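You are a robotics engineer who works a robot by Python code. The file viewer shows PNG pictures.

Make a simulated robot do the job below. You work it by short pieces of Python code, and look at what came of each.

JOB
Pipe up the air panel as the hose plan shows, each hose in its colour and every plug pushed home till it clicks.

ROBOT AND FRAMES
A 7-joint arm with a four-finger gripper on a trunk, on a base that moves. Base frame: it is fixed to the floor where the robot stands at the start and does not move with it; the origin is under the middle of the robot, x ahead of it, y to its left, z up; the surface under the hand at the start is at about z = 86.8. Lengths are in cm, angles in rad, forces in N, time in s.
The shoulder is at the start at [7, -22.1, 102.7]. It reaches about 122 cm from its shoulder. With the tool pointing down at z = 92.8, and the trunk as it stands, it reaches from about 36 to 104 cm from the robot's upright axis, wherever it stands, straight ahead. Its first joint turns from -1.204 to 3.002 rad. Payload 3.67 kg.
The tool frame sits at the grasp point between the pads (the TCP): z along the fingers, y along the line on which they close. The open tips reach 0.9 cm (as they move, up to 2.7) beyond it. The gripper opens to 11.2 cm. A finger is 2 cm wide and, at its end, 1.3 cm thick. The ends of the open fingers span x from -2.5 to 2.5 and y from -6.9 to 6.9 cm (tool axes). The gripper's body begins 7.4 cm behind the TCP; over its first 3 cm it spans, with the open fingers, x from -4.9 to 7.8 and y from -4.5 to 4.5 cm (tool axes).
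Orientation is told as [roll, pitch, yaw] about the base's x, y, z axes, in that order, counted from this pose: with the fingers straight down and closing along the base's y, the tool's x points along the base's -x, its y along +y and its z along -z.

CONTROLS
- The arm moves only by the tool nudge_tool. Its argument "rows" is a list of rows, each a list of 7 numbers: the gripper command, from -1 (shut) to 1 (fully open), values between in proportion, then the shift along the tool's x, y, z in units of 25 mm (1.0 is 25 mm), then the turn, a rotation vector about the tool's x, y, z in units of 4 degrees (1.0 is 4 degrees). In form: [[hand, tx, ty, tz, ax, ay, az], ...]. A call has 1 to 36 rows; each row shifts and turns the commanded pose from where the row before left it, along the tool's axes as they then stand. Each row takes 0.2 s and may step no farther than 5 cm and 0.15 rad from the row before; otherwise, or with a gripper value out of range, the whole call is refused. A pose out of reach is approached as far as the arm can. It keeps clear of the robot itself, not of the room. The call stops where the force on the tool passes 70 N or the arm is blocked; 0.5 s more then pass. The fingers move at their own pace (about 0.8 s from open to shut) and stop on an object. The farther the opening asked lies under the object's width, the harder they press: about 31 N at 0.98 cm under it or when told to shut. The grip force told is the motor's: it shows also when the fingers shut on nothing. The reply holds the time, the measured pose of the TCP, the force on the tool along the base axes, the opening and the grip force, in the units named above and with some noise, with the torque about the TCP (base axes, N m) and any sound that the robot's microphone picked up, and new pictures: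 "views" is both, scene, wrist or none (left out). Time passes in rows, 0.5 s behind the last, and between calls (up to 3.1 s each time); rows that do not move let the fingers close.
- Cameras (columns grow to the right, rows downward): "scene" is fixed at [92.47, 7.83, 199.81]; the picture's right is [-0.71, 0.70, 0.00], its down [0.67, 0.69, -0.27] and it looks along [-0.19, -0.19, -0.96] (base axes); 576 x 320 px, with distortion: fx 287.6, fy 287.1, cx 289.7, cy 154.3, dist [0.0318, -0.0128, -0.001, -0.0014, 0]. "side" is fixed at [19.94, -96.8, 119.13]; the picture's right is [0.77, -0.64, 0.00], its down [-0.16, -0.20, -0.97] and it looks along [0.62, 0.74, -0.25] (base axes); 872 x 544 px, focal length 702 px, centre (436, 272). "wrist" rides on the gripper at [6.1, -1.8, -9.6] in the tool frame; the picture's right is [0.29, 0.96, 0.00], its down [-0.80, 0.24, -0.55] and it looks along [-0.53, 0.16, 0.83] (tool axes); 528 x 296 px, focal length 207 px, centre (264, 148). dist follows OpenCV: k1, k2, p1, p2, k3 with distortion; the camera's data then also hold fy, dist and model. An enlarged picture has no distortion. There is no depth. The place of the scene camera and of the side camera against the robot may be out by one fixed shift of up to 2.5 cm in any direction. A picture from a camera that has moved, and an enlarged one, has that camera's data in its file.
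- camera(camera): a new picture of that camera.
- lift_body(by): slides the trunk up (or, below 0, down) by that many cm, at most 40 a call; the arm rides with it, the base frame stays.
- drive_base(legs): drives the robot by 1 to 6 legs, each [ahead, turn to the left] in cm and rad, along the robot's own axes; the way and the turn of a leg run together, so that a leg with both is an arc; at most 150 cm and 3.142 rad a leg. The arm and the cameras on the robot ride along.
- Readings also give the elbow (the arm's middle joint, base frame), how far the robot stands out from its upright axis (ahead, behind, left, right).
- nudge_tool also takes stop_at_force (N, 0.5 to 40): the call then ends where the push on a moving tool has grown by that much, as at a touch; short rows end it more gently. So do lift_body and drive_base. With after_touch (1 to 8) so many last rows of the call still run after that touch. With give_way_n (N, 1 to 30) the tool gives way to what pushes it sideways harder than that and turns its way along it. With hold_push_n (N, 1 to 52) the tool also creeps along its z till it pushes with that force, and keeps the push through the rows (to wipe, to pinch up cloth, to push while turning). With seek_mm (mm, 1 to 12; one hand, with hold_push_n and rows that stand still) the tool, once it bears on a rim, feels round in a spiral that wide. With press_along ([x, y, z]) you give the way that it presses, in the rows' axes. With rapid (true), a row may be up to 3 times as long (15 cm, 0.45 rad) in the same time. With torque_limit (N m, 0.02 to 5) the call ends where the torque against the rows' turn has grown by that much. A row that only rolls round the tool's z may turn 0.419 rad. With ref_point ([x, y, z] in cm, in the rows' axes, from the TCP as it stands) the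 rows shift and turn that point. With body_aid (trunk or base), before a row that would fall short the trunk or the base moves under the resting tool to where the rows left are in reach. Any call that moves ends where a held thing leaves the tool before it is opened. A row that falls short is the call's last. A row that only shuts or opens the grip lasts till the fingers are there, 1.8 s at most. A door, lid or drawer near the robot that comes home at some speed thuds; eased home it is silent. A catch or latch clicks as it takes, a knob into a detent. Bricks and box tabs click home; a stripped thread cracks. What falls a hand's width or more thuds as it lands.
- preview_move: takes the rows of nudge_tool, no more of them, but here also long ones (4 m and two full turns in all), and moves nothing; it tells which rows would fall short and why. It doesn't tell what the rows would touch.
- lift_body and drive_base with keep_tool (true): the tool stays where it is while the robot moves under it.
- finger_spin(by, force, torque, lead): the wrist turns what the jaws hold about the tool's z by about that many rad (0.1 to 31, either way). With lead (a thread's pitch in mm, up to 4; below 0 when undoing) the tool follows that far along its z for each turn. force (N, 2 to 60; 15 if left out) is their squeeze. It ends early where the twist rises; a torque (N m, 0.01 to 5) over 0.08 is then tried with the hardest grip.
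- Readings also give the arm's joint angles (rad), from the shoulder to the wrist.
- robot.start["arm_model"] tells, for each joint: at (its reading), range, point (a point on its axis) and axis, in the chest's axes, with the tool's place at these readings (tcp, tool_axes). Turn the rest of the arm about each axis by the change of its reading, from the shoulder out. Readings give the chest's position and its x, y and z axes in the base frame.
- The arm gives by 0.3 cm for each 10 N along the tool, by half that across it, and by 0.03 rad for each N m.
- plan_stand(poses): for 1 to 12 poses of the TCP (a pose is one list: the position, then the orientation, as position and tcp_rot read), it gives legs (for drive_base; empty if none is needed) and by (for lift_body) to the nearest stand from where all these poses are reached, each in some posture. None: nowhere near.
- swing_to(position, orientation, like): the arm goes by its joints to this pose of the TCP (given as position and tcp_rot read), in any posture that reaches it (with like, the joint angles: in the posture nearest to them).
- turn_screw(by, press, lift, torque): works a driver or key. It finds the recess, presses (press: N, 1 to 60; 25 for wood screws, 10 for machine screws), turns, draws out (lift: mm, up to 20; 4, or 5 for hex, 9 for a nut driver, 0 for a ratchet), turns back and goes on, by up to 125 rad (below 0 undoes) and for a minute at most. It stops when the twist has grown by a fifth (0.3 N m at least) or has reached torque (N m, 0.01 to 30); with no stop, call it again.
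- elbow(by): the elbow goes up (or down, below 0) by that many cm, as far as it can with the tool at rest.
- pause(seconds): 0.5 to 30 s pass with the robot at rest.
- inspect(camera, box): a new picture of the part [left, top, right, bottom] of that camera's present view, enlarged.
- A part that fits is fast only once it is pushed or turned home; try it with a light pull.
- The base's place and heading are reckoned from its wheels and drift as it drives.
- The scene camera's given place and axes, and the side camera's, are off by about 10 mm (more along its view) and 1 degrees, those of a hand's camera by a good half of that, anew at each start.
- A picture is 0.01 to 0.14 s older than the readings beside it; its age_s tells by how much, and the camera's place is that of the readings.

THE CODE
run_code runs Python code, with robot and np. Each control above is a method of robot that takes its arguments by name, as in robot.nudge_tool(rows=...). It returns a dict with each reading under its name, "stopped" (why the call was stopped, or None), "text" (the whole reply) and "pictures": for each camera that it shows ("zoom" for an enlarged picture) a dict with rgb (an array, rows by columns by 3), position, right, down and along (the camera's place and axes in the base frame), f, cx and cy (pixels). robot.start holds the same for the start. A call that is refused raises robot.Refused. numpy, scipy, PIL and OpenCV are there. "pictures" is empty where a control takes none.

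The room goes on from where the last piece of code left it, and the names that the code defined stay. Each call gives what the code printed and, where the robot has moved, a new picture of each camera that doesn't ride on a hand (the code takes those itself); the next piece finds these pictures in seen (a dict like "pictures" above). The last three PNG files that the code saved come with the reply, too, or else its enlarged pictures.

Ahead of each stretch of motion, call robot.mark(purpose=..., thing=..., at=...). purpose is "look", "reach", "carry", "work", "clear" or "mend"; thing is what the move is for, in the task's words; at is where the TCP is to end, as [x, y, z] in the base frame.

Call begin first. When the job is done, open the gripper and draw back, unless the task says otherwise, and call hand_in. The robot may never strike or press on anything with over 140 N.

Request:
begin()

```text
The code runs in /workdir/runs/start0.
time_s: 0.0
position: [64.32, -12.97, 121.58]
tcp_rot: [0.001, -0.001, 0.0]
ft_force: [0.5, -0.2, 0.1]
wrist_torque: [0.01, 0.03, 0.02]
finger_gap: 11.2
gripper_force: 0.1
joint angles: [2.96, 0.148, 0.328, 1.712, -0.204, -1.309, 0.356]
elbow: [19.72, -28.72, 152.78]
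trunk travel left (down, up): [-47.5, 36.5]
robot x, y, heading: [0.17, 0.31, -0.003]
stands out: [70.0, 28.0, 30.0, 36.4]
chest position: [-0.03, 0.09, 102.76]
chest axes: [[1.0, 0.0, -0.0001], [0.0, 1.0, 0.0003], [0.0001, -0.0003, 1.0]]
at 0 s; pictures: scene, side
```

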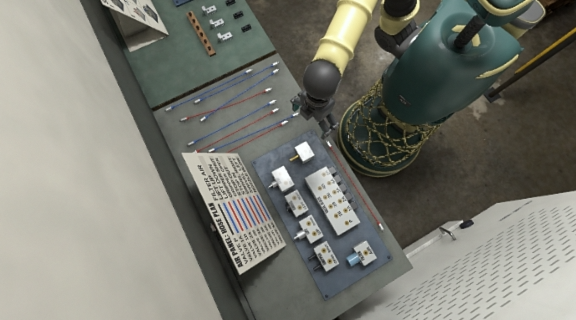

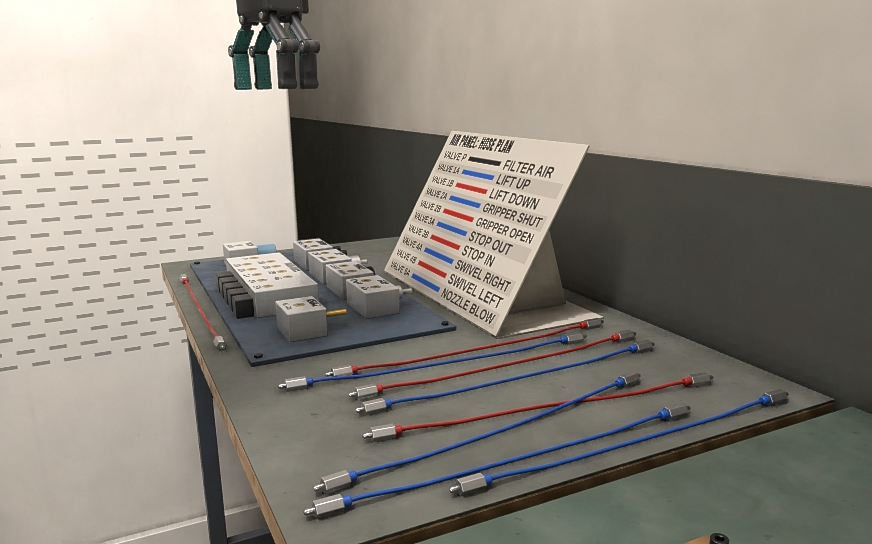

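```python
import numpy as np, cv2
from PIL import Image
print(robot.start.keys())
print(robot.start['arm_model'])
for k,v in robot.start['pictures'].items():
    print(k,{a:b for a,b in v.items() if a!='rgb'})
def save(p,name):
    Image.fromarray(np.asarray(p['rgb']).astype(np.uint8)).save(name)
r=robot.inspect(camera='side',box=[370,120,610,340]); save(r['pictures']['zoom'],'a.png')
r=robot.inspect(camera='scene',box=[240,130,400,300]); save(r['pictures']['zoom'],'b.png')
print({a:b for a,b in r['pictures']['zoom'].items() if a!='rgb'}, r['pictures']['zoom']['rgb'].shape)
r=robot.camera(camera='wrist'); save(r['pictures']['wrist'],'c.png')
print(r['text'])
```

```text
dict_keys(['stopped', 'text', 'time_s', 'position', 'tcp_rot', 'ft_force', 'wrist_torque', 'finger_gap', 'gripper_force', 'joint angles', 'elbow', 'trunk travel left (down, up)', 'robot x, y, heading', 'stands out', 'chest position', 'chest axes', 'pictures', 'arm_model'])
{'at': [2.96008, 0.14905, 0.32847, 1.71147, -0.20473, -1.30882, 0.35622], 'range': [[-1.15192, 2.96706], [-0.40143, 2.56563], [-2.56563, 2.56563], [0.03491, 2.51327], [-2.86234, 2.86234], [-2.00713, 2.00713], [-3.00197, 3.00197]], 'point': [[6.99, -13.59, 0.01], [6.99, -22.12, 0.02], [9.77, -24.43, 15.19], [19.7, -28.66, 50.14], [34.74, -23.86, 49.63], [64.29, -12.87, 41.18], [64.29, -12.87, 35.68]], 'axis': [[0.0, -1.0, 0.0003], [0.9836, -0.0001, -0.1805], [0.1785, -0.1482, 0.9727], [-0.292, 0.9361, 0.1962], [0.9053, 0.3366, -0.2589], [0.3486, -0.9373, 0.0003], [0.0003, -0.0002, -1.0]], 'slides': [False, False, False, False, False, False, False], 'tcp': [64.29, -12.88, 19.03], 'tool_axes': [[-1.0, 0.0001, -0.0003], [0.0001, 1.0, -0.0002], [0.0003, -0.0002, -1.0]]}
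scene {'position': array([ 92.47,   7.83, 199.81]), 'right': array([-0.7143,  0.6998,  0.    ]), 'down': array([ 0.6737,  0.6877, -0.2706]), 'along': array([-0.1894, -0.1933, -0.9627]), 'f': 287.6, 'cx': 289.7, 'cy': 154.3, 'fy': 287.1, 'dist': array([ 0.0318, -0.0128, -0.001 , -0.0014,  0.    ]), 'model': 'radial', 'age_s': 0.043}
wrist {'position': array([ 58.23, -14.9 , 131.33]), 'right': array([-2.880e-01,  9.576e-01,  6.000e-04]), 'down': array([0.7972, 0.2394, 0.5542]), 'along': array([ 0.5306,  0.1601, -0.8324]), 'f': 206.9, 'cx': 264.0, 'cy': 148.0, 'age_s': 0.03}
side {'position': array([ 19.94, -96.8 , 119.13]), 'right': array([ 0.7682, -0.6402,  0.    ]), 'down': array([-0.1626, -0.1951, -0.9672]), 'along': array([ 0.6192,  0.743 , -0.254 ]), 'f': 701.7, 'cx': 436.0, 'cy': 272.0, 'age_s': 0.051}
{'position': array([ 92.47,   7.83, 199.81]), 'right': array([-0.7143,  0.6998,  0.    ]), 'down': array([ 0.6737,  0.6877, -0.2706]), 'along': array([-0.1894, -0.1933, -0.9627]), 'f': 543.1, 'cx': 230.9, 'cy': 45.9, 'age_s': 0.043} (320, 576, 3)
taken
at 0 s; pictures: a.png, b.png, c.png
```

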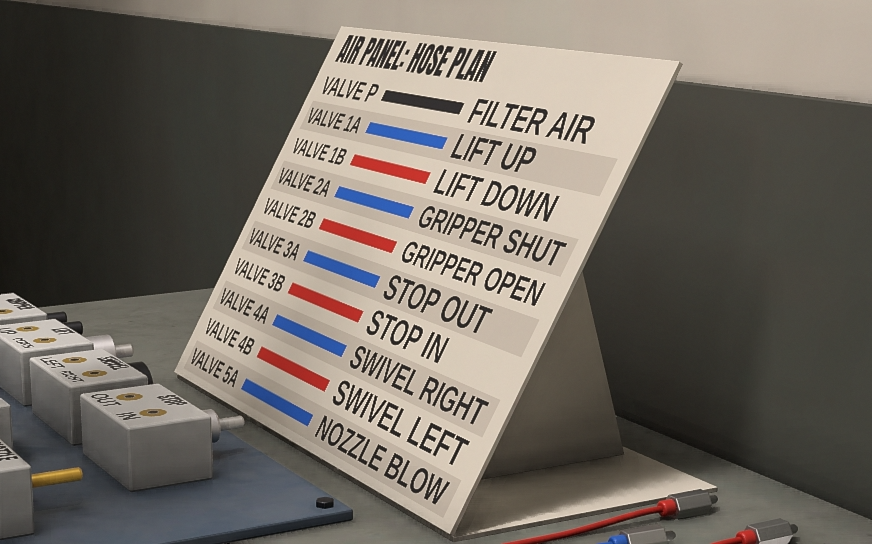

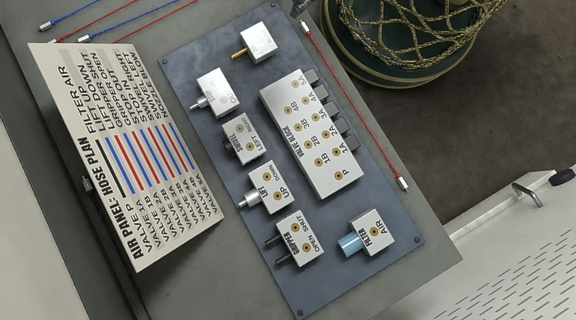

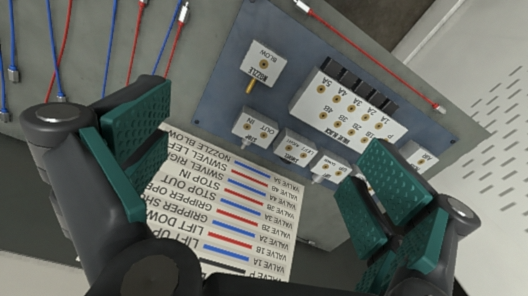

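```python
r=robot.inspect(camera='scene',box=[150,40,330,170]); save(r['pictures']['zoom'],'a.png')
r=robot.inspect(camera='side',box=[150,220,470,420]); save(r['pictures']['zoom'],'b.png')
r=robot.inspect(camera='side',box=[260,350,520,530]); save(r['pictures']['zoom'],'c.png')
```

```text
at 0 s; pictures: a.png, b.png, c.png
```

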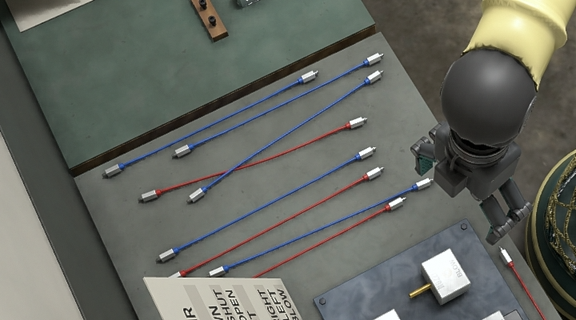

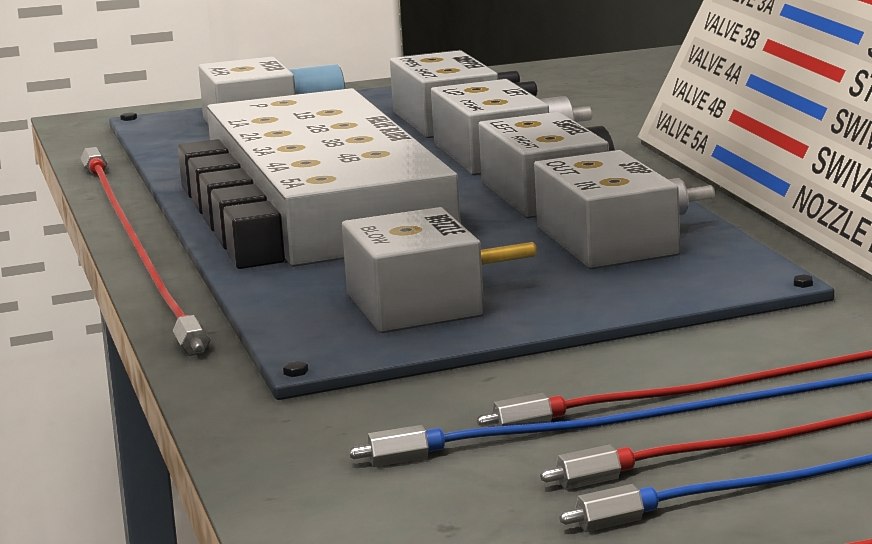

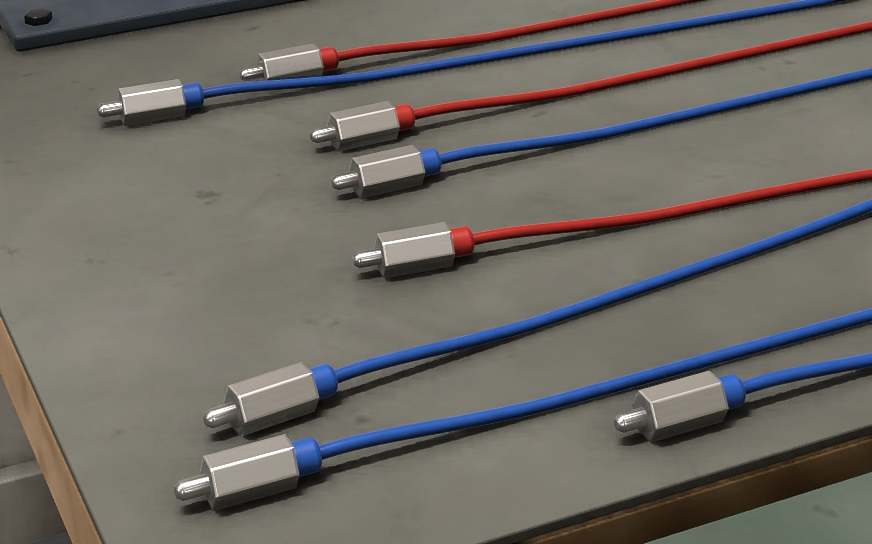

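```python
r=robot.inspect(camera='scene',box=[210,200,420,320]); save(r['pictures']['zoom'],'a.png')
r=robot.inspect(camera='scene',box=[90,0,290,115]); save(r['pictures']['zoom'],'b.png')
r=robot.inspect(camera='side',box=[520,270,872,490]); save(r['pictures']['zoom'],'c.png')
```

```text
at 0 s; pictures: a.png, b.png, c.png
```

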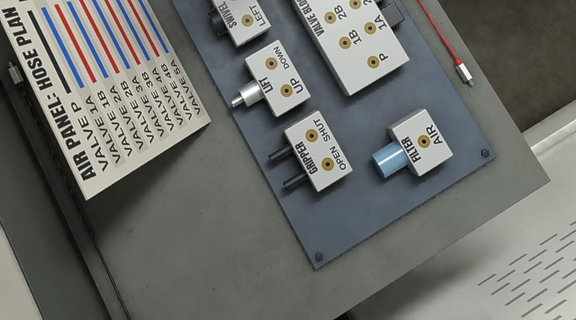

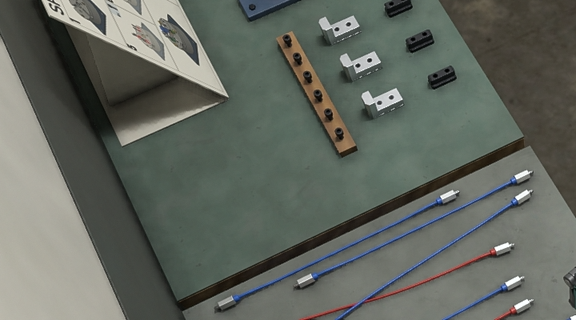

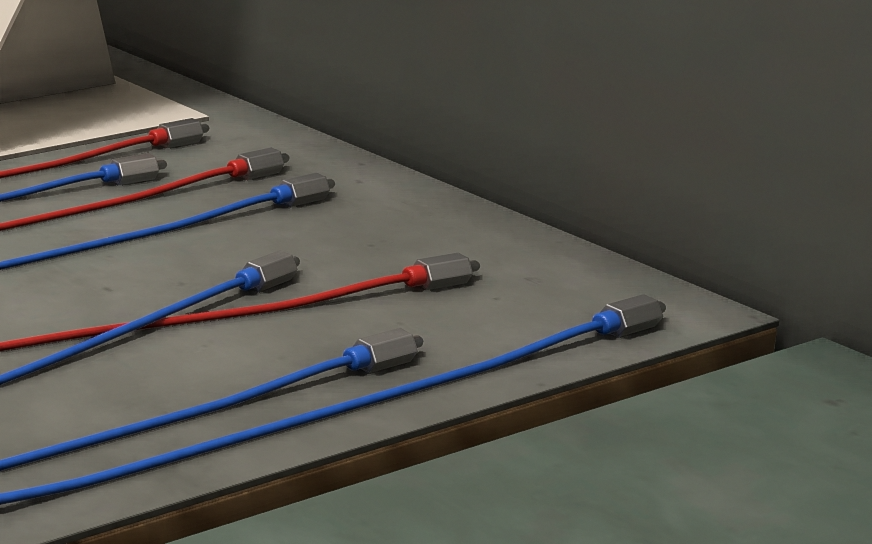

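```python
r=robot.inspect(camera='scene',box=[180,200,280,320]); save(r['pictures']['zoom'],'a.png')
r=robot.inspect(camera='scene',box=[190,205,286,258]); save(r['pictures']['zoom'],'b.png')
r=robot.inspect(camera='scene',box=[200,266,296,320]); save(r['pictures']['zoom'],'c.png')
```

```text
at 0 s; pictures: a.png, b.png, c.png
```

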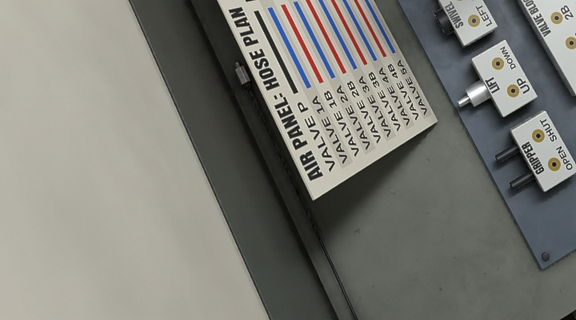

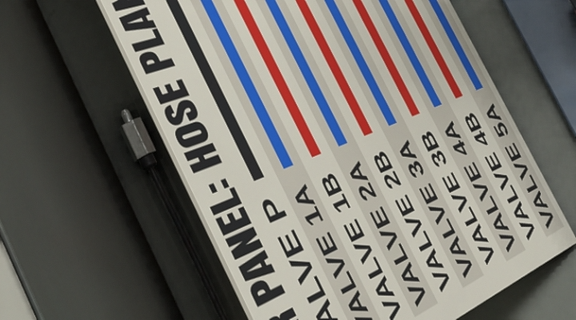

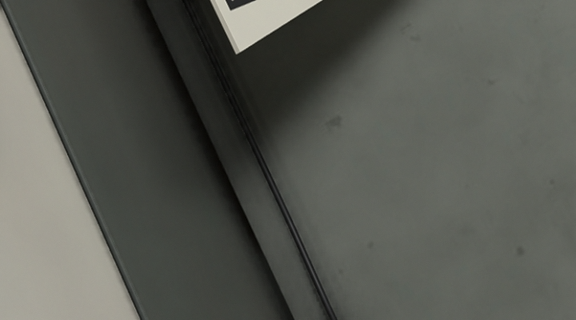

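```python
def ray(p,u,v):
    f=p['f']; fy=p.get('fy',f)
    if 'dist' in p and p['dist'] is not None and np.any(p['dist']):
        K=np.array([[f,0,p['cx']],[0,fy,p['cy']],[0,0,1.]])
        x,y=cv2.undistortPoints(np.array([[[u,v]]],float),K,np.array(p['dist'],float))[0,0]
    else: x=(u-p['cx'])/f; y=(v-p['cy'])/fy
    d=np.array(p['along'])+x*np.array(p['right'])+y*np.array(p['down'])
    return np.array(p['position'],float),d/np.linalg.norm(d)
def onz(p,u,v,z):
    o,d=ray(p,u,v); return o+d*(z-o[2])/d[2]
def proj(p,X):
    d=np.array(X,float)-p['position']; z=d@p['along']; x=d@p['right']/z; y=d@p['down']/z
    if 'dist' in p and p['dist'] is not None and np.any(p['dist']):
        k1,k2,p1,p2,k3=p['dist']; r2=x*x+y*y; c=1+k1*r2+k2*r2*r2+k3*r2**3
        x,y=x*c+2*p1*x*y+p2*(r2+2*x*x), y*c+p1*(r2+2*y*y)+2*p2*x*y
    return np.array([p['cx']+p['f']*x,p['cy']+p.get('fy',p['f'])*y])
def tri(rays):
    A=np.zeros((3,3));b=np.zeros(3)
    for o,d in rays:
        M=np.eye(3)-np.outer(d,d);A+=M;b+=M@o
    X=np.linalg.solve(A,b)
    return X,[float(np.linalg.norm(np.cross(X-o,d))) for o,d in rays]
np.set_printoptions(precision=2,suppress=True,linewidth=160)
S=robot.start['pictures']['scene'];D=robot.start['pictures']['side'];W0=robot.start['pictures']['wrist']
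for n,(u,v) in dict(tableFL=(412,266),tableFR=(276,53),tableBR=(153,110),panelBL=(326,299),panelFL=(392,260),panelBR=(250,162),blackplug=(215,229),blackedge=(256,319),red1=(328,143),red2=(382,228),signBL=(286,244),signTL=(240,274)).items():
    print(n,onz(S,u,v,86.8))
for n,(u,v) in dict(tableFL=(162,263),tableBR=(834,402),panelFR=(252,364),panelBR=(455,329),red1=(219,343),red2=(184,277),signBL=(384,273),signBR=(495,335),signback=(603,316)).items():
    print(n,onz(D,u,v,86.8))
print('signTL',tri([ray(S,240,274),ray(D,453,131)]))
print('signTR',tri([ray(S,182,153),ray(D,588,144)]))
print('tableFL',tri([ray(S,412,266),ray(D,162,263),ray(W0,491,133)]))
print('red1',tri([ray(S,328,143),ray(D,219,343),ray(W0,301,5)]))
print('red2',tri([ray(S,382,228),ray(D,184,277),ray(W0,440,108)]))
print('nozzle',tri([ray(S,305,151),ray(D,299,305),ray(W0,263,63)]))
```

```text
tableFL [68.03 46.84 86.8 ]
tableFR [ 41.39 -53.1   86.8 ]
tableBR [ 97.87 -69.18  86.8 ]
panelBL [98.48 32.46 86.8 ]
panelFL [71.66 40.44 86.8 ]
panelBR [ 83.98 -23.78  86.8 ]
blackplug [111.05 -13.6   86.8 ]
blackedge [120.47  19.69  86.8 ]
red1 [55.55 -7.26 86.8 ]
red2 [65.58 30.46 86.8 ]
signBL [95.68  9.15 86.8 ]
signTL [114.82   4.88  86.8 ]
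tableFL [62.94 36.42 86.8 ]
tableBR [ 96.42 -71.15  86.8 ]
panelFR [ 53.6  -21.64  86.8 ]
panelBR [ 80.87 -27.8   86.8 ]
red1 [ 53.49 -12.15  86.8 ]
red2 [62.34 23.59 86.8 ]
signBL [91.09  3.23 86.8 ]
signBR [ 83.42 -33.09  86.8 ]
signback [101.3  -37.37  86.8 ]
signTL (array([109.83,   5.66, 111.18]), [0.22035246316292634, 0.22035246316292398])
signTR (array([ 99.34, -34.28, 111.5 ]), [0.16957732099369777, 0.16957732099370945])
tableFL (array([66.92, 48.25, 84.26]), [0.7201380899505274, 0.36624895811204605, 0.8218050212347833])
red1 (array([55.22, -8.01, 85.1 ]), [0.5587636696739527, 0.1216029932145786, 0.6406304211483312])
red2 (array([64.92, 30.95, 84.82]), [0.1997731506739657, 0.011324046102062347, 0.20897750458109884])
nozzle (array([ 65.79, -11.8 ,  89.48]), [0.8585188879223028, 0.1505739313417629, 0.9824756579871922])
at 0 s; pictures: none, as the robot has not moved
```

```python
r=robot.inspect(camera='side',box=[190,0,360,106]); Zg=r['pictures']['zoom']; save(Zg,'a.png')
r=robot.inspect(camera='wrist',box=[220,25,450,190]); Zw=r['pictures']['zoom']; save(Zw,'b.png')
r=robot.inspect(camera='side',box=[280,465,425,530]); Zp=r['pictures']['zoom']; save(Zp,'c.png')
print(Zw['rgb'].shape,Zw['f'],Zp['rgb'].shape,Zp['f'])
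```

```text
(296, 528, 3) 371.2 (544, 872, 3) 4219.9
at 0 s; pictures: a.png, b.png, c.png
```

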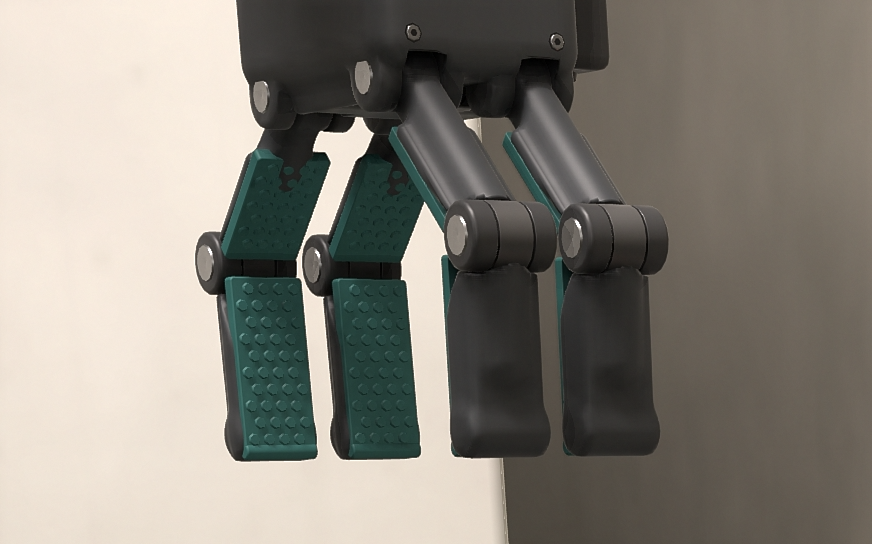

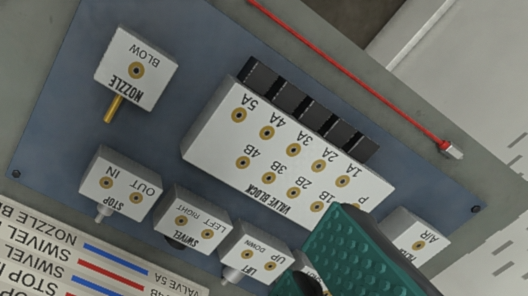

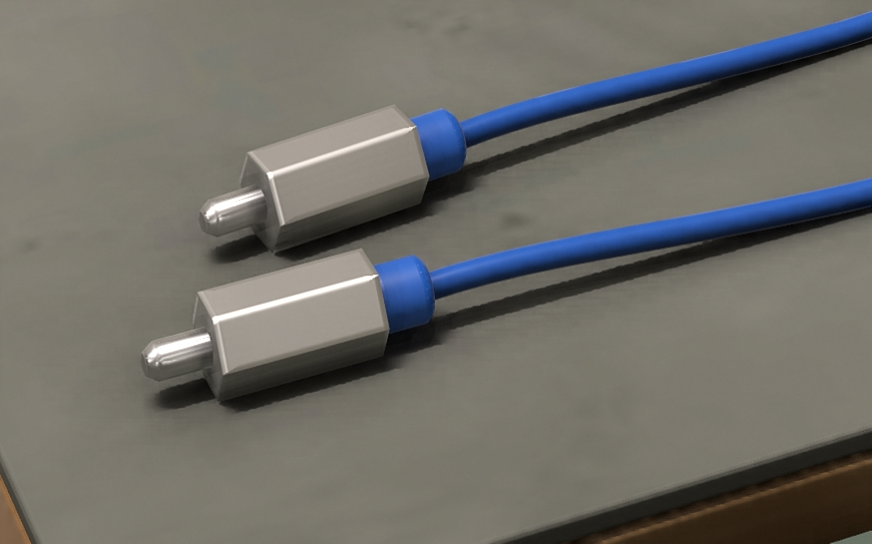

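```python
def mosaic(cam,box,k=4):
    # stitched undistorted enlargement, returns picture dict
    base={'scene':(576,320),'side':(872,544),'wrist':(528,296)}[cam]
    w,h=base[0]/k,base[1]/k
    tiles=[]
    l,t,rr,b=box
    nx=int(np.ceil((rr-l)/(w*0.92))); ny=int(np.ceil((b-t)/(h*0.92)))
    xs=np.linspace(l,max(l,rr-w),nx); ys=np.linspace(t,max(t,b-h),ny)
    for y in ys:
        for x in xs:
            x0=min(x,base[0]-w); y0=min(y,base[1]-h)
            tiles.append(robot.inspect(camera=cam,box=[float(x0),float(y0),float(x0+w),float(y0+h)])['pictures']['zoom'])
    f=float(np.median([q['f'] for q in tiles]))
    x0=min(-q['cx']*f/q['f'] for q in tiles); y0=min(-q['cy']*f/q['f'] for q in tiles)
    x1=max((q['rgb'].shape[1]-q['cx'])*f/q['f'] for q in tiles); y1=max((q['rgb'].shape[0]-q['cy'])*f/q['f'] for q in tiles)
    Wd,Hh=int(x1-x0),int(y1-y0)
    acc=np.zeros((Hh,Wd,3));ws=np.zeros((Hh,Wd))
    for q in tiles:
        s=f/q['f']
        # pixel-centre convention: index i is at i+0.5
        M=np.array([[s,0,(0.5-q['cx'])*s-x0-0.5],[0,s,(0.5-q['cy'])*s-y0-0.5]])
        hh,ww=q['rgb'].shape[:2]
        wt=np.minimum.outer(np.minimum(np.arange(hh)+1,hh-np.arange(hh)),np.minimum(np.arange(ww)+1,ww-np.arange(ww))).astype(np.float32)
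        wt=np.clip(wt-1,0,20)+1e-4
        wq=cv2.warpAffine(wt,M,(Wd,Hh))
        acc+=cv2.warpAffine(q['rgb'].astype(np.float32),M,(Wd,Hh),borderMode=cv2.BORDER_REPLICATE)*wq[...,None]; ws+=wq
    out={k_:v for k_,v in tiles[0].items() if k_!='rgb'}
    out.update(rgb=(acc/np.maximum(ws,1e-6)[...,None]).clip(0,255).astype(np.uint8),f=f,cx=-x0,cy=-y0)
    return out
MS=mosaic('scene',[245,130,395,300],6); save(MS,'a.png'); print(MS['rgb'].shape,MS['f'])
MD=mosaic('side',[180,230,465,370],5); save(MD,'b.png'); print(MD['rgb'].shape,MD['f'])
MW=mosaic('wrist',[185,0,480,200],4); save(MW,'c.png'); print(MW['rgb'].shape,MW['f'])
```

```text
(1017, 899, 3) 1725.95
(700, 1425, 3) 3508.5
(800, 1180, 3) 827.6
at 0 s; pictures: a.png, b.png, c.png
```

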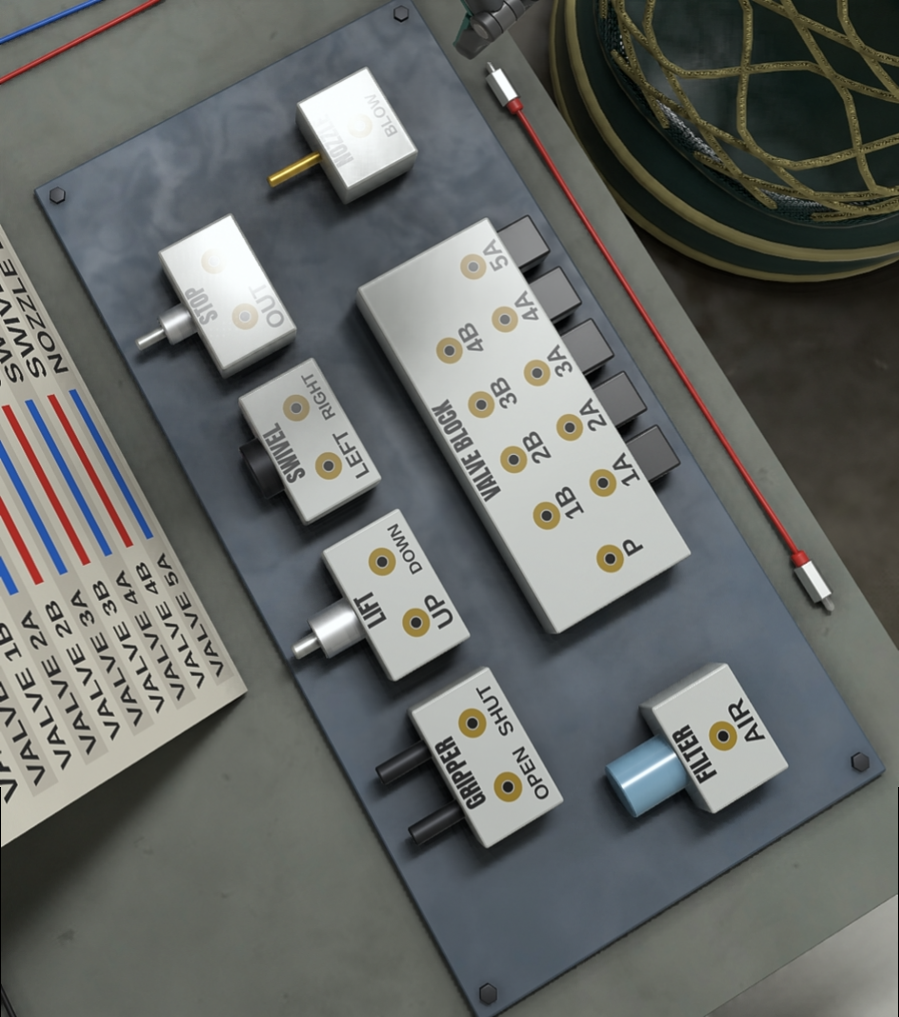

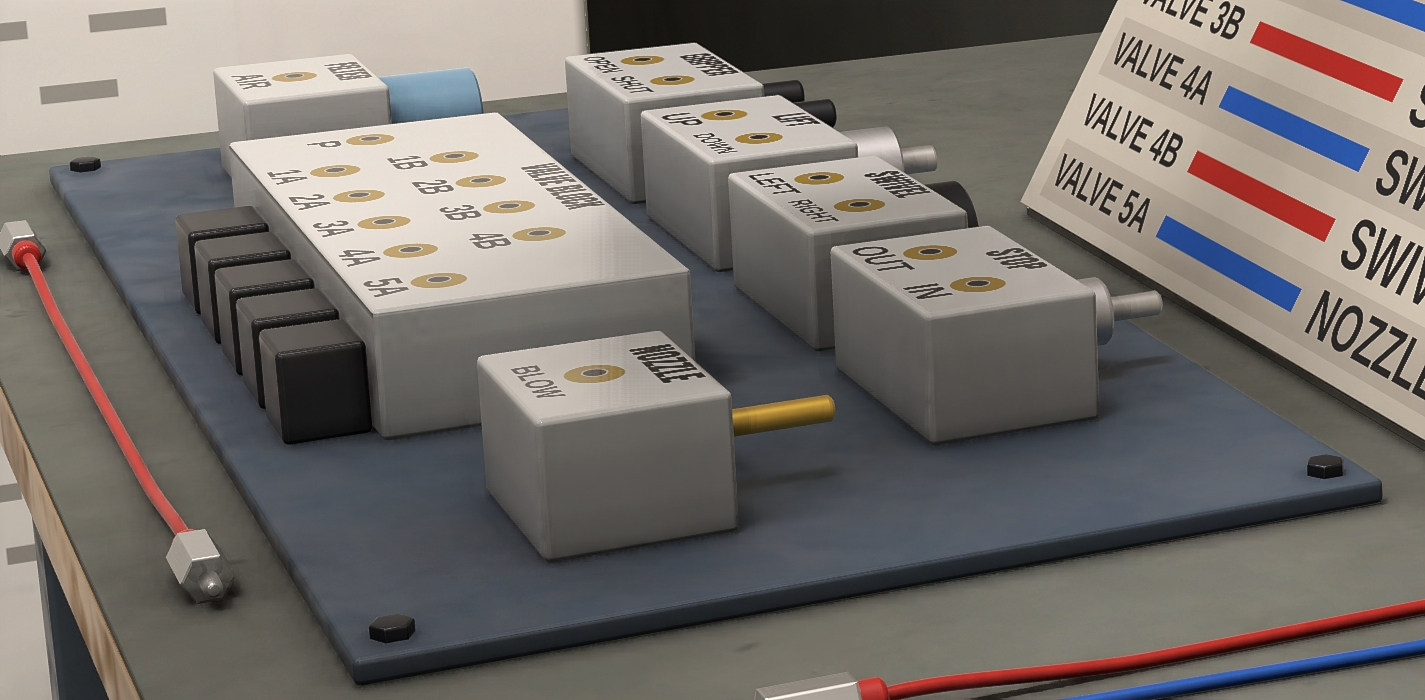

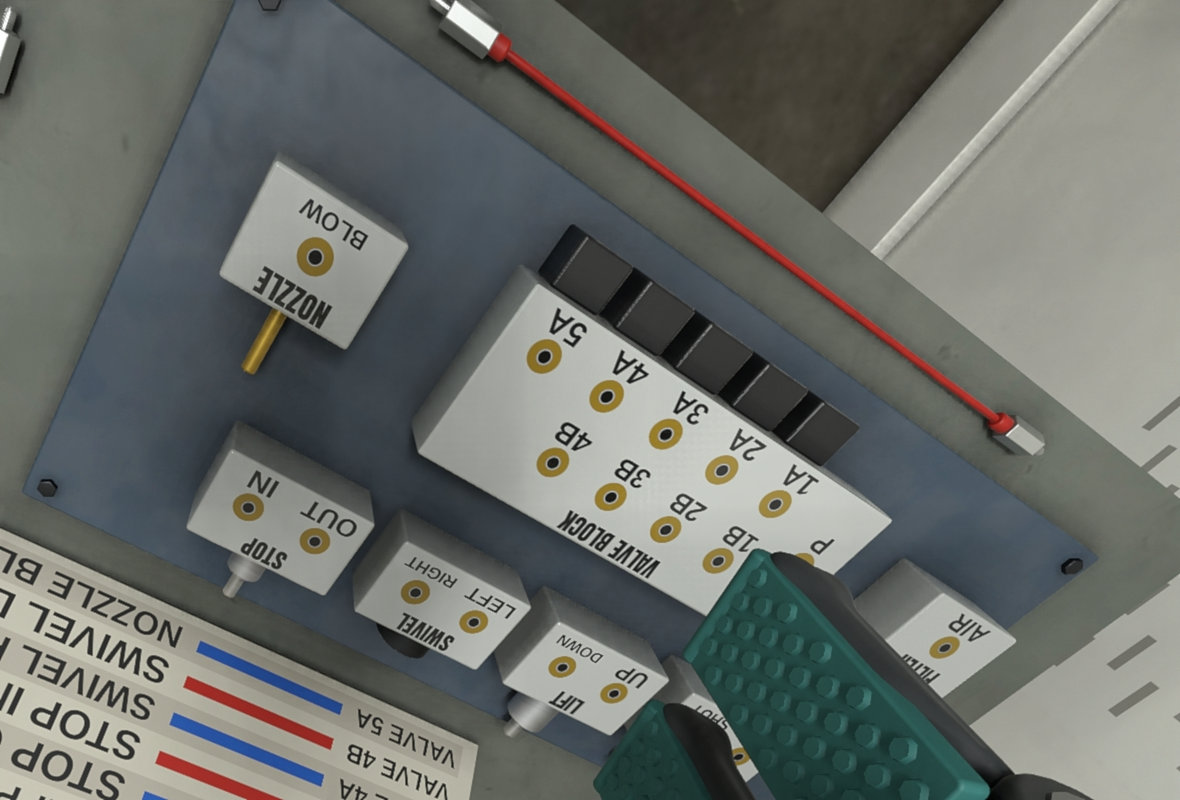

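```python
from scipy.optimize import least_squares
from scipy.spatial.transform import Rotation as Rot
def ringc(p,u,v,r):
    im=p['rgb'].astype(np.float32)
    x0,y0=max(int(u-r),0),max(int(v-r),0)
    c=im[y0:int(v+r),x0:int(u+r)]
    s=(c[...,0]+c[...,1])/2-c[...,2]
    bg=np.median(s); pk=np.percentile(s,97)
    m=(s>(bg+pk)/2).astype(np.uint8)
    cs,_=cv2.findContours(m,cv2.RETR_EXTERNAL,cv2.CHAIN_APPROX_NONE)
    cs=[k for k in cs if cv2.contourArea(k)>20]
    k=min(cs,key=lambda k:np.linalg.norm(k[:,0].mean(0)+[x0,y0]-[u,v]))
    mm=cv2.moments(cv2.convexHull(k))
    return np.array([mm['m10']/mm['m00']+x0+0.5,mm['m01']/mm['m00']+y0+0.5])
ps={'5A':(473,266),'4A':(505,319),'3A':(537,373),'2A':(570,427),'1A':(603,483),'4B':(449,350),'3B':(481,404),'2B':(514,459),'1B':(547,515),'P':(610,558),'OUT':(245,316),'RIGHT':(296,407),'LEFT':(328,465),'DOWN':(382,561),'UP':(416,622),'SHUT':(472,723),'OPEN':(507,786),'AIR':(723,736)}
pd={'5A':(438,280),'4A':(410,250),'3A':(384,222),'2A':(359,196),'1A':(335,170),'4B':(539,233),'3B':(509,206),'2B':(481,181),'1B':(454,156),'P':(370,139),'OUT':(930,252),'IN':(977,284),'RIGHT':(859,204),'LEFT':(819,177),'DOWN':(759,137),'UP':(724,114),'SHUT':(672,79),'OPEN':(642,59),'AIR':(294,76),'BLOW':(594,373)}
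pw={'5A':(544,356),'4A':(606,396),'3A':(665,434),'2A':(721,470),'1A':(774,503),'4B':(552,462),'3B':(610,497),'2B':(665,529),'1B':(717,560),'OUT':(314,541),'IN':(248,507),'RIGHT':(415,592),'LEFT':(473,622),'DOWN':(562,666),'UP':(613,693),'AIR':(944,647),'BLOW':(315,257)}
obs=[]
for cam,p,dd,rr in (('scene',MS,ps,22),('side',MD,pd,36),('wrist',MW,pw,26)):
    for n,(u,v) in dd.items():
        c=ringc(p,u,v,rr)
        if np.linalg.norm(c-[u+.5,v+.5])>2.5: print('odd',cam,n,c); c=np.array([u+.5,v+.5])
        obs.append((cam,p,n,c))
ext={'boltFR':((401.5,13),(392,624),None),'boltBR':((57.5,194),(1325,463),(48,489)),'boltFL':((860,761),(85,161),(1073,567))}
for n,t in ext.items():
    for cam,p,c in zip(('scene','side','wrist'),(MS,MD,MW),t):
        if c is not None: obs.append((cam,p,n,np.array(c)+.5))
obs.append(('scene',MS,'BLOW',np.array([361.5,124.5]))); obs.append(('scene',MS,'IN',np.array([212.5,261.5])))
names=list(dict.fromkeys(o[2] for o in obs))
X0={n:tri([ray(p,*c) for _,p,m,c in obs if m==n])[0] for n in names}
def adj(p,dr,dt):
    R=Rot.from_rotvec(dr).as_matrix(); q=dict(p)
    for k in('right','down','along'): q[k]=R@p[k]
    q['position']=p['position']+dt; return q
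def res(x):
    cams={'scene':(x[0:3],x[3:6]+x[18:21]),'side':(x[6:9],x[9:12]+x[18:21]),'wrist':(x[12:15],x[15:18])}
    P=x[21:].reshape(-1,3); r=[]
    for cam,p,n,c in obs:
        r+=list((proj(adj(p,*cams[cam]),P[names.index(n)])-c)/(0.5 if n[:4]!='bolt' else 2))
    r+=list(x[0:3]/0.012)+list(x[3:6]/0.8)+list(x[6:9]/0.012)+list(x[9:12]/0.8)+list(x[12:15]/0.007)+list(x[15:18]/0.4)+list(x[18:21]/1.4)
    zz=np.array([P[i,2] for i,n in enumerate(names) if n[:4]!='bolt']); r+=list((zz-zz.mean())/0.02)
    return np.array(r)
sol=least_squares(res,np.r_[np.zeros(21),np.concatenate([X0[n] for n in names])])
print(sol.cost,np.round(sol.x[:21].reshape(-1,3),3).tolist())
PP={n:sol.x[21:].reshape(-1,3)[i] for i,n in enumerate(names)}
e=PP['1A']-PP['5A']; e/=np.linalg.norm(e); print(e,np.degrees(np.arctan2(e[1],e[0])))
g=np.array([e[1],-e[0],0])
for n in names: print(n,PP[n],np.round([(PP[n]-PP['5A'])@g,(PP[n]-PP['5A'])@e],2))
```

```text
15.970745552861674 [[0.004, -0.0, 0.022], [-0.057, -0.327, 0.227], [0.008, 0.012, -0.003], [0.16, -0.021, 0.285], [-0.002, -0.002, -0.007], [-0.026, 0.087, -0.128], [0.316, -1.067, 1.568]]
[0.24 0.97 0.  ] 75.92915806817878
5A [67.38 -0.63 91.44] [0. 0.]
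4A [68.34  3.21 91.43] [-0.    3.96]
3A [69.31  7.04 91.44] [0.   7.92]
2A [70.27 10.88 91.44] [-0.   11.87]
1A [71.24 14.73 91.44] [ 0.   15.84]
4B [72.39  2.2  91.44] [4.17 3.96]
3B [73.35  6.03 91.44] [4.16 7.91]
2B [74.31  9.87 91.44] [ 4.16 11.87]
1B [75.27 13.72 91.44] [ 4.16 15.84]
P [74.26 18.25 91.44] [ 2.08 19.99]
OUT [80.47 -8.39 91.44] [14.58 -4.34]
RIGHT [82.09 -1.88 91.44] [14.57  2.37]
LEFT [83.11  2.16 91.44] [14.57  6.54]
DOWN [84.73  8.69 91.44] [14.56 13.26]
UP [85.74 12.72 91.44] [14.56 17.42]
SHUT [87.38 19.25 91.44] [14.56 24.15]
OPEN [88.39 23.29 91.44] [14.56 28.31]
AIR [76.83 30.16 91.44] [ 1.68 32.16]
IN [ 79.47 -12.45  91.44] [14.59 -8.53]
BLOW [ 66.11 -12.59  91.44] [  1.67 -11.9 ]
boltFR [ 57.37 -17.11  87.52] [ -5.71 -18.42]
boltBR [ 83.68 -23.78  87.55] [ 21.44 -18.49]
boltFL [71.13 37.89 87.59] [-5.73 38.28]
at 0 s; pictures: none, as the robot has not moved
```

```python
xs=sol.x
CAL={'scene':(xs[0:3],xs[3:6]+xs[18:21]),'side':(xs[6:9],xs[9:12]+xs[18:21]),'wrist':(xs[12:15],xs[15:18])}
def cS(p): return adj(p,*CAL['scene'])
def cD(p): return adj(p,*CAL['side'])
HS=mosaic('scene',[155,50,310,160],6); save(HS,'a.png')
HD=mosaic('side',[265,310,800,530],3); save(HD,'b.png')
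q=cD(Zp)
pts={('f',120):(197,293),('f',60):(213,320),('f',0):(228,371),('f',-60):(219,400),('r',120):(361,249),('r',60):(378,275),('r',0):(390,329),('r',-60):(383,356)}
def rp(x,zt):
    px,py,yaw,L,R=x; a=np.array([np.cos(yaw),np.sin(yaw),0]); s=np.array([np.sin(yaw),-np.cos(yaw),0]); r=[]
    for (k,an),c in pts.items():
        X=np.array([px,py,zt+R*0.866])+a*(L if k=='r' else 0)+R*(np.cos(np.radians(an))*s+np.sin(np.radians(an))*np.array([0,0,1]))
        r+=list(proj(q,X)-c)
    return r
for zt in (86.5,86.8):
    s_=least_squares(rp,[47,-52,-.2,2.6,.8],args=(zt,)); print(zt,s_.x,s_.cost)
px,py,yaw,L,R=s_.x; a=np.array([np.cos(yaw),np.sin(yaw),0]); c0=np.array([px,py,86.8+R*.866])
for t in (-1.3,-1.2,-1.1,-1.0,3.0,3.1,3.2,3.3,3.4): print(t,proj(q,c0+a*t))
print('px/cm',q['f']/((c0-q['position'])@q['along']))
qg=cD(Zg); T0=np.array(robot.start['position'])
for x in (-2.5,-.5,.5,2.5):
    print(x,proj(qg,T0+[x,5.6,-.9]),proj(qg,T0+[x,-5.6,-.9]))
print('px/cm',qg['f']/((T0-qg['position'])@qg['along']))
```

```text
86.5 [ 45.32 -51.79  -0.24   2.35   0.73] 15.379803376884325
86.8 [ 45.1  -52.19  -0.24   2.33   0.72] 15.379803376884084
-1.3 [116.25 371.97]
-1.2 [123.47 369.98]
-1.1 [130.68 367.99]
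-1.0 [137.88 366.01]
3.0 [417.44 289.01]
3.1 [424.23 287.14]
3.2 [431.   285.28]
3.3 [437.77 283.41]
3.4 [444.52 281.55]
px/cm 73.01831362674858
-2.5 [237.74 471.51] [443.15 469.71]
-0.5 [309.74 470.3 ] [519.17 468.41]
0.5 [345.04 469.7 ] [556.36 467.77]
2.5 [414.26 468.54] [629.18 466.53]
px/cm 39.946376443366105
at 0 s; pictures: a.png, b.png
```

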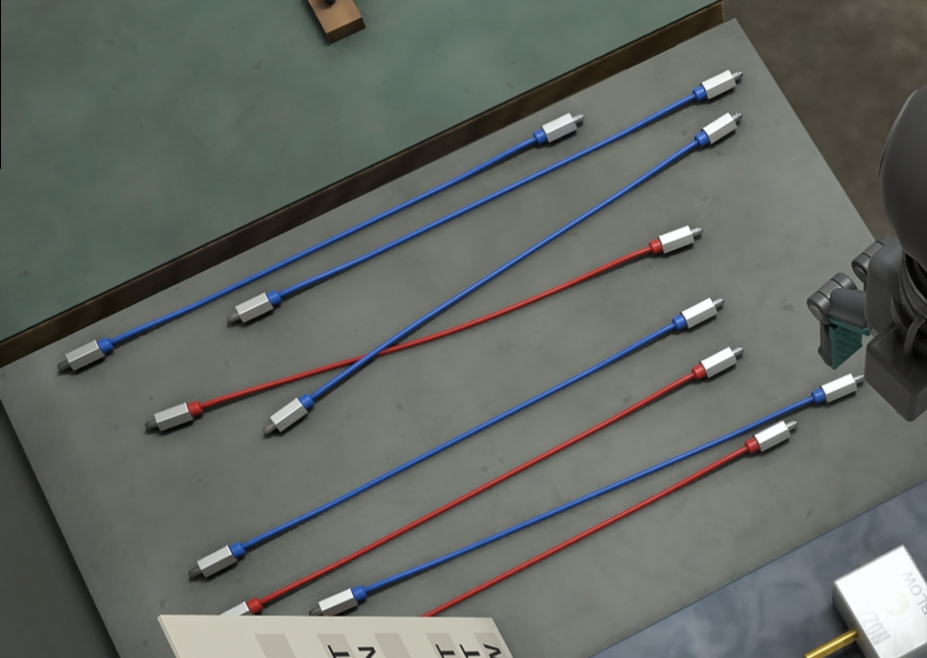

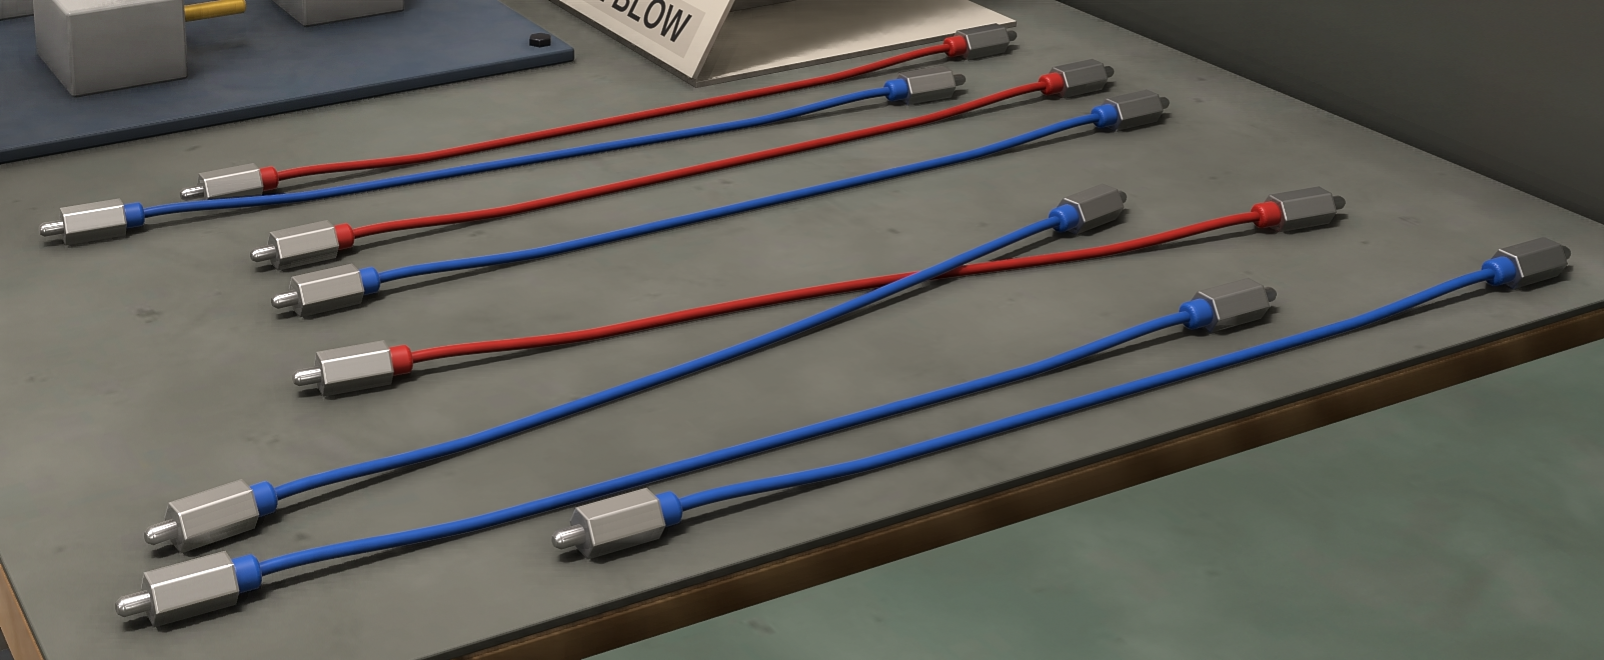

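```python
R0=np.diag([-1.,1,-1])
def rpy2R(r): return Rot.from_euler('xyz',r).as_matrix()@R0
def R2rpy(R): return Rot.from_matrix(R@R0.T).as_euler('xyz')
AM=robot.start['arm_model']; q0=np.array(AM['at']); AP=np.array(AM['point']); AX=np.array(AM['axis']); AX/=np.linalg.norm(AX,axis=1)[:,None]
QR=np.array(AM['range'])
def fk(q,chest=np.array([-0.03,0.09,102.76]),Rc=np.eye(3)):
    R=Rc.copy(); t=np.array(chest,float); pts=[]; axs=[]
    for i in range(7):
        pts.append(R@AP[i]+t); axs.append(R@AX[i])
        Ri=Rot.from_rotvec(AX[i]*(q[i]-q0[i])).as_matrix()
        t=t+R@(AP[i]-Ri@AP[i]); R=R@Ri
    return R@np.array(AM['tcp'])+t, R@np.array(AM['tool_axes']).T, np.array(pts), np.array(axs)
def ik(p,R,qs,chest=np.array([-0.03,0.09,102.76]),w=0.02,Rc=np.eye(3)):
    def f(q):
        a,b,_,_=fk(q,chest,Rc); return np.r_[(a-p)/10,Rot.from_matrix(b@R.T).as_rotvec(),w*(q-qs)]
    s=least_squares(f,np.clip(qs,QR[:,0]+1e-3,QR[:,1]-1e-3),bounds=(QR[:,0],QR[:,1]))
    return s.x,np.linalg.norm(s.fun[:6])
UP=np.array([0,0,1.])
E=np.array([e[0],e[1],0]);E/=np.linalg.norm(E);G=np.array([E[1],-E[0],0])
def ge(X): return np.array([(X-PP['5A'])@G,(X-PP['5A'])@E,X[2]])
def fromge(g_,e_,z): X=PP['5A']+g_*G+e_*E; X[2]=z; return X
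hs=cS(HS); hd=cD(HD)
hp={'b1':((560,128),(84,354)),'b2':((720,84),(254,308)),'b3':((720,128),(288,415)),'r1':((679,238),(173,417)),'b4':((700,312),(215,561)),'r2':((720,362),None),'b5':((840,388),(338,603)),'r3':((774,434),None)}
for n,(a_,b_) in hp.items():
    A_=onz(hs,*a_,87.3); print(n,A_,ge(A_),end=' ')
    if b_: B_=onz(hs,*b_,87.3); print(B_,ge(B_),np.linalg.norm(A_-B_))
    else: print()
for n,c in dict(r3=(988,41),b5=(930,86),r2=(1082,77),b4=(1138,108),b3=(1095,206),r1=(1305,208),b2=(1235,303),b1=(1535,260)).items():
    X=onz(hd,*c,87.3); print(n,X,ge(X))
for n,c in dict(signFR=(695,84),signBR=(1017,27),plateBR=(574,62)).items(): X=onz(hd,*c,86.65); print(n,ge(X))
ms=cS(MS)
for n,c,z in (('red R',(502,87),87.3),('red L',(813,581),87.3),('edge',(899,650),86.65),('edge',(520,40),86.65),('plateFL',(885,769),87.25),('plateBR',(35,188),87.25),('vb',(486,218),91.44),('vb',(357,290),91.44),('vb',(553,632),91.44),('vb',(691,552),91.44),('sol',(528,215),90.6),('grip',(486,667),91.44),('grip',(488,847),91.44),('signFL',(247,690),86.9),('filt',(724,663),91.44),('filt',(715,812),91.44)):
    print(n,ge(onz(ms,*c,z)))
print('tableFR',ge(onz(hs,736,19,86.65)),'BR',ge(onz(hs,0,368,86.65)))
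def toolR(zdir,xhint):
    z=np.array(zdir,float);z/=np.linalg.norm(z);x=np.array(xhint,float);x=x-z*(x@z);x/=np.linalg.norm(x);return np.c_[x,np.cross(z,x),z]
print(rpy2R([0,0,0]),fk(q0)[1])
```

```text
b1 [ 57.8  -57.05  87.3 ] [  4.42 -57.06  87.3 ] [ 94.76 -66.56  87.3 ] [ 42.58 -57.29  87.3 ] 38.16316407341372
b2 [ 46.55 -51.65  87.3 ] [ -7.81 -54.55  87.3 ] [ 83.61 -61.07  87.3 ] [ 30.43 -54.68  87.3 ] 38.23818568884185
b3 [ 49.07 -48.9   87.3 ] [ -6.03 -51.27  87.3 ] [ 87.02 -52.87  87.3 ] [ 31.74 -45.9   87.3 ] 38.15572034819794
r1 [ 57.4  -44.23  87.3 ] [  0.91 -44.72  87.3 ] [ 93.07 -58.33  87.3 ] [ 38.94 -49.72  87.3 ] 38.35902931818376
b4 [ 60.26 -38.79  87.3 ] [  2.37 -38.75  87.3 ] [ 97.52 -47.8   87.3 ] [ 40.7  -38.42  87.3 ] 38.333469012474254
r2 [ 61.85 -34.91  87.3 ] [  2.96 -34.59  87.3 ] 
b5 [ 56.95 -27.56  87.3 ] [ -3.58 -28.66  87.3 ] [ 93.21 -39.61  87.3 ] [ 34.53 -31.52  87.3 ] 38.21342416722623
r3 [ 62.78 -28.21  87.3 ] [  2.24 -27.86  87.3 ] 
r3 [ 99.96 -38.2   87.3 ] [ 40.74 -28.52  87.3 ]
b5 [ 92.96 -40.34  87.3 ] [ 34.47 -32.3   87.3 ]
r2 [ 99.06 -44.25  87.3 ] [ 41.33 -34.61  87.3 ]
b4 [ 97.54 -48.27  87.3 ] [ 40.83 -38.88  87.3 ]
b3 [ 87.08 -53.37  87.3 ] [ 31.92 -46.36  87.3 ]
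r1 [ 92.99 -58.92  87.3 ] [ 39.   -50.31  87.3 ]
b2 [ 83.56 -61.68  87.3 ] [ 30.54 -55.28  87.3 ]
b1 [ 94.9  -67.01  87.3 ] [ 42.83 -57.7   87.3 ]
signFR [ 26.06 -25.5   86.65]
signBR [ 44.58 -25.99  86.65]
plateBR [ 22.47 -20.1   86.65]
red R [ -9.11 -10.43  87.3 ]
red L [-9.36 27.77 87.3 ]
edge [-11.95  34.1   86.65]
edge [-12.2  -12.92  86.65]
plateFL [-6.92 39.47 87.25]
plateBR [ 22.5  -19.75  87.25]
vb [-2.38 -2.39 91.44]
vb [ 7.39 -2.35 91.44]
vb [ 7.49 21.99 91.44]
vb [-2.53 22.09 91.44]
sol [-5.1  -1.34 90.6 ]
grip [12.15 21.75 91.44]
grip [17.34 30.61 91.44]
signFL [25.68 15.94 86.9 ]
filt [-0.7  28.64 91.44]
filt [ 4.46 35.55 91.44]
tableFR [-11.74 -59.33  86.65] BR [ 48.4  -59.61  86.65]
[[-1.  0.  0.]
 [ 0.  1.  0.]
 [ 0.  0. -1.]] [[-1.  0.  0.]
 [ 0.  1. -0.]
 [-0. -0. -1.]]
at 0 s; pictures: none, as the robot has not moved
```

```python
def lowR(a,th):  # tool for a lying plug pointing along horizontal a
    th=np.radians(th); return toolR(np.sin(th)*a-np.cos(th)*UP, UP)
def tiltR(h,be,camfar=True): # fingers point down and along horizontal h by be degrees
    be=np.radians(be); z=np.sin(be)*h-np.cos(be)*UP
    return toolR(z, h if camfar else -h)
def dirge(deg): a=np.radians(deg); return np.cos(a)*G+np.sin(a)*E
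print(R2rpy(lowR(G,70)), lowR(G,70))
print(W0['position'], np.array(robot.start['position']))
```

```text
[0.   1.22 2.9 ] [[ 0.33 -0.24  0.91]
 [-0.08 -0.97 -0.23]
 [ 0.94  0.   -0.34]]
[ 58.23 -14.9  131.33] [ 64.32 -12.97 121.58]
at 0 s; pictures: none, as the robot has not moved
```

```python
r=robot.inspect(camera='scene',box=[270,55,390,150]); Z1=r['pictures']['zoom']
im=Z1['rgb'].copy(); q=cS(Z1); Rt=rpy2R(robot.start['tcp_rot'])
g1=np.clip((im/255.)**0.6*255,0,255).astype(np.uint8)
g1=cv2.resize(g1,None,fx=2,fy=2,interpolation=cv2.INTER_CUBIC)
for x in (-4.9,7.8):
    for y in (-4.5,4.5):
        for z in (-7.4,-10.4):
            u=proj(q,T0+Rt@[x,y,z])*2; cv2.circle(g1,(int(u[0]),int(u[1])),3,(255,0,0) if x>0 else (0,255,0),-1)
Image.fromarray(g1).save('a.png')
r=robot.inspect(camera='side',box=[200,0,345,60]); Z2=r['pictures']['zoom']
g1=np.clip((Z2['rgb']/255.)**0.6*255,0,255).astype(np.uint8); q=cD(Z2)
for x in (-4.9,7.8):
    for y in (-4.5,4.5):
        for z in (-7.4,-10.4):
            u=proj(q,T0+Rt@[x,y,z]); cv2.circle(g1,(int(u[0]),int(u[1])),3,(255,0,0) if x>0 else (0,255,0),-1)
u=proj(q,W0['position']); cv2.circle(g1,(int(u[0]),int(u[1])),5,(0,0,255),-1)
Image.fromarray(g1).save('b.png')
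r=robot.inspect(camera='scene',box=[290,0,576,190]); save(r['pictures']['zoom'],'c.png')
```

```text
at 0 s; pictures: a.png, b.png, c.png
```

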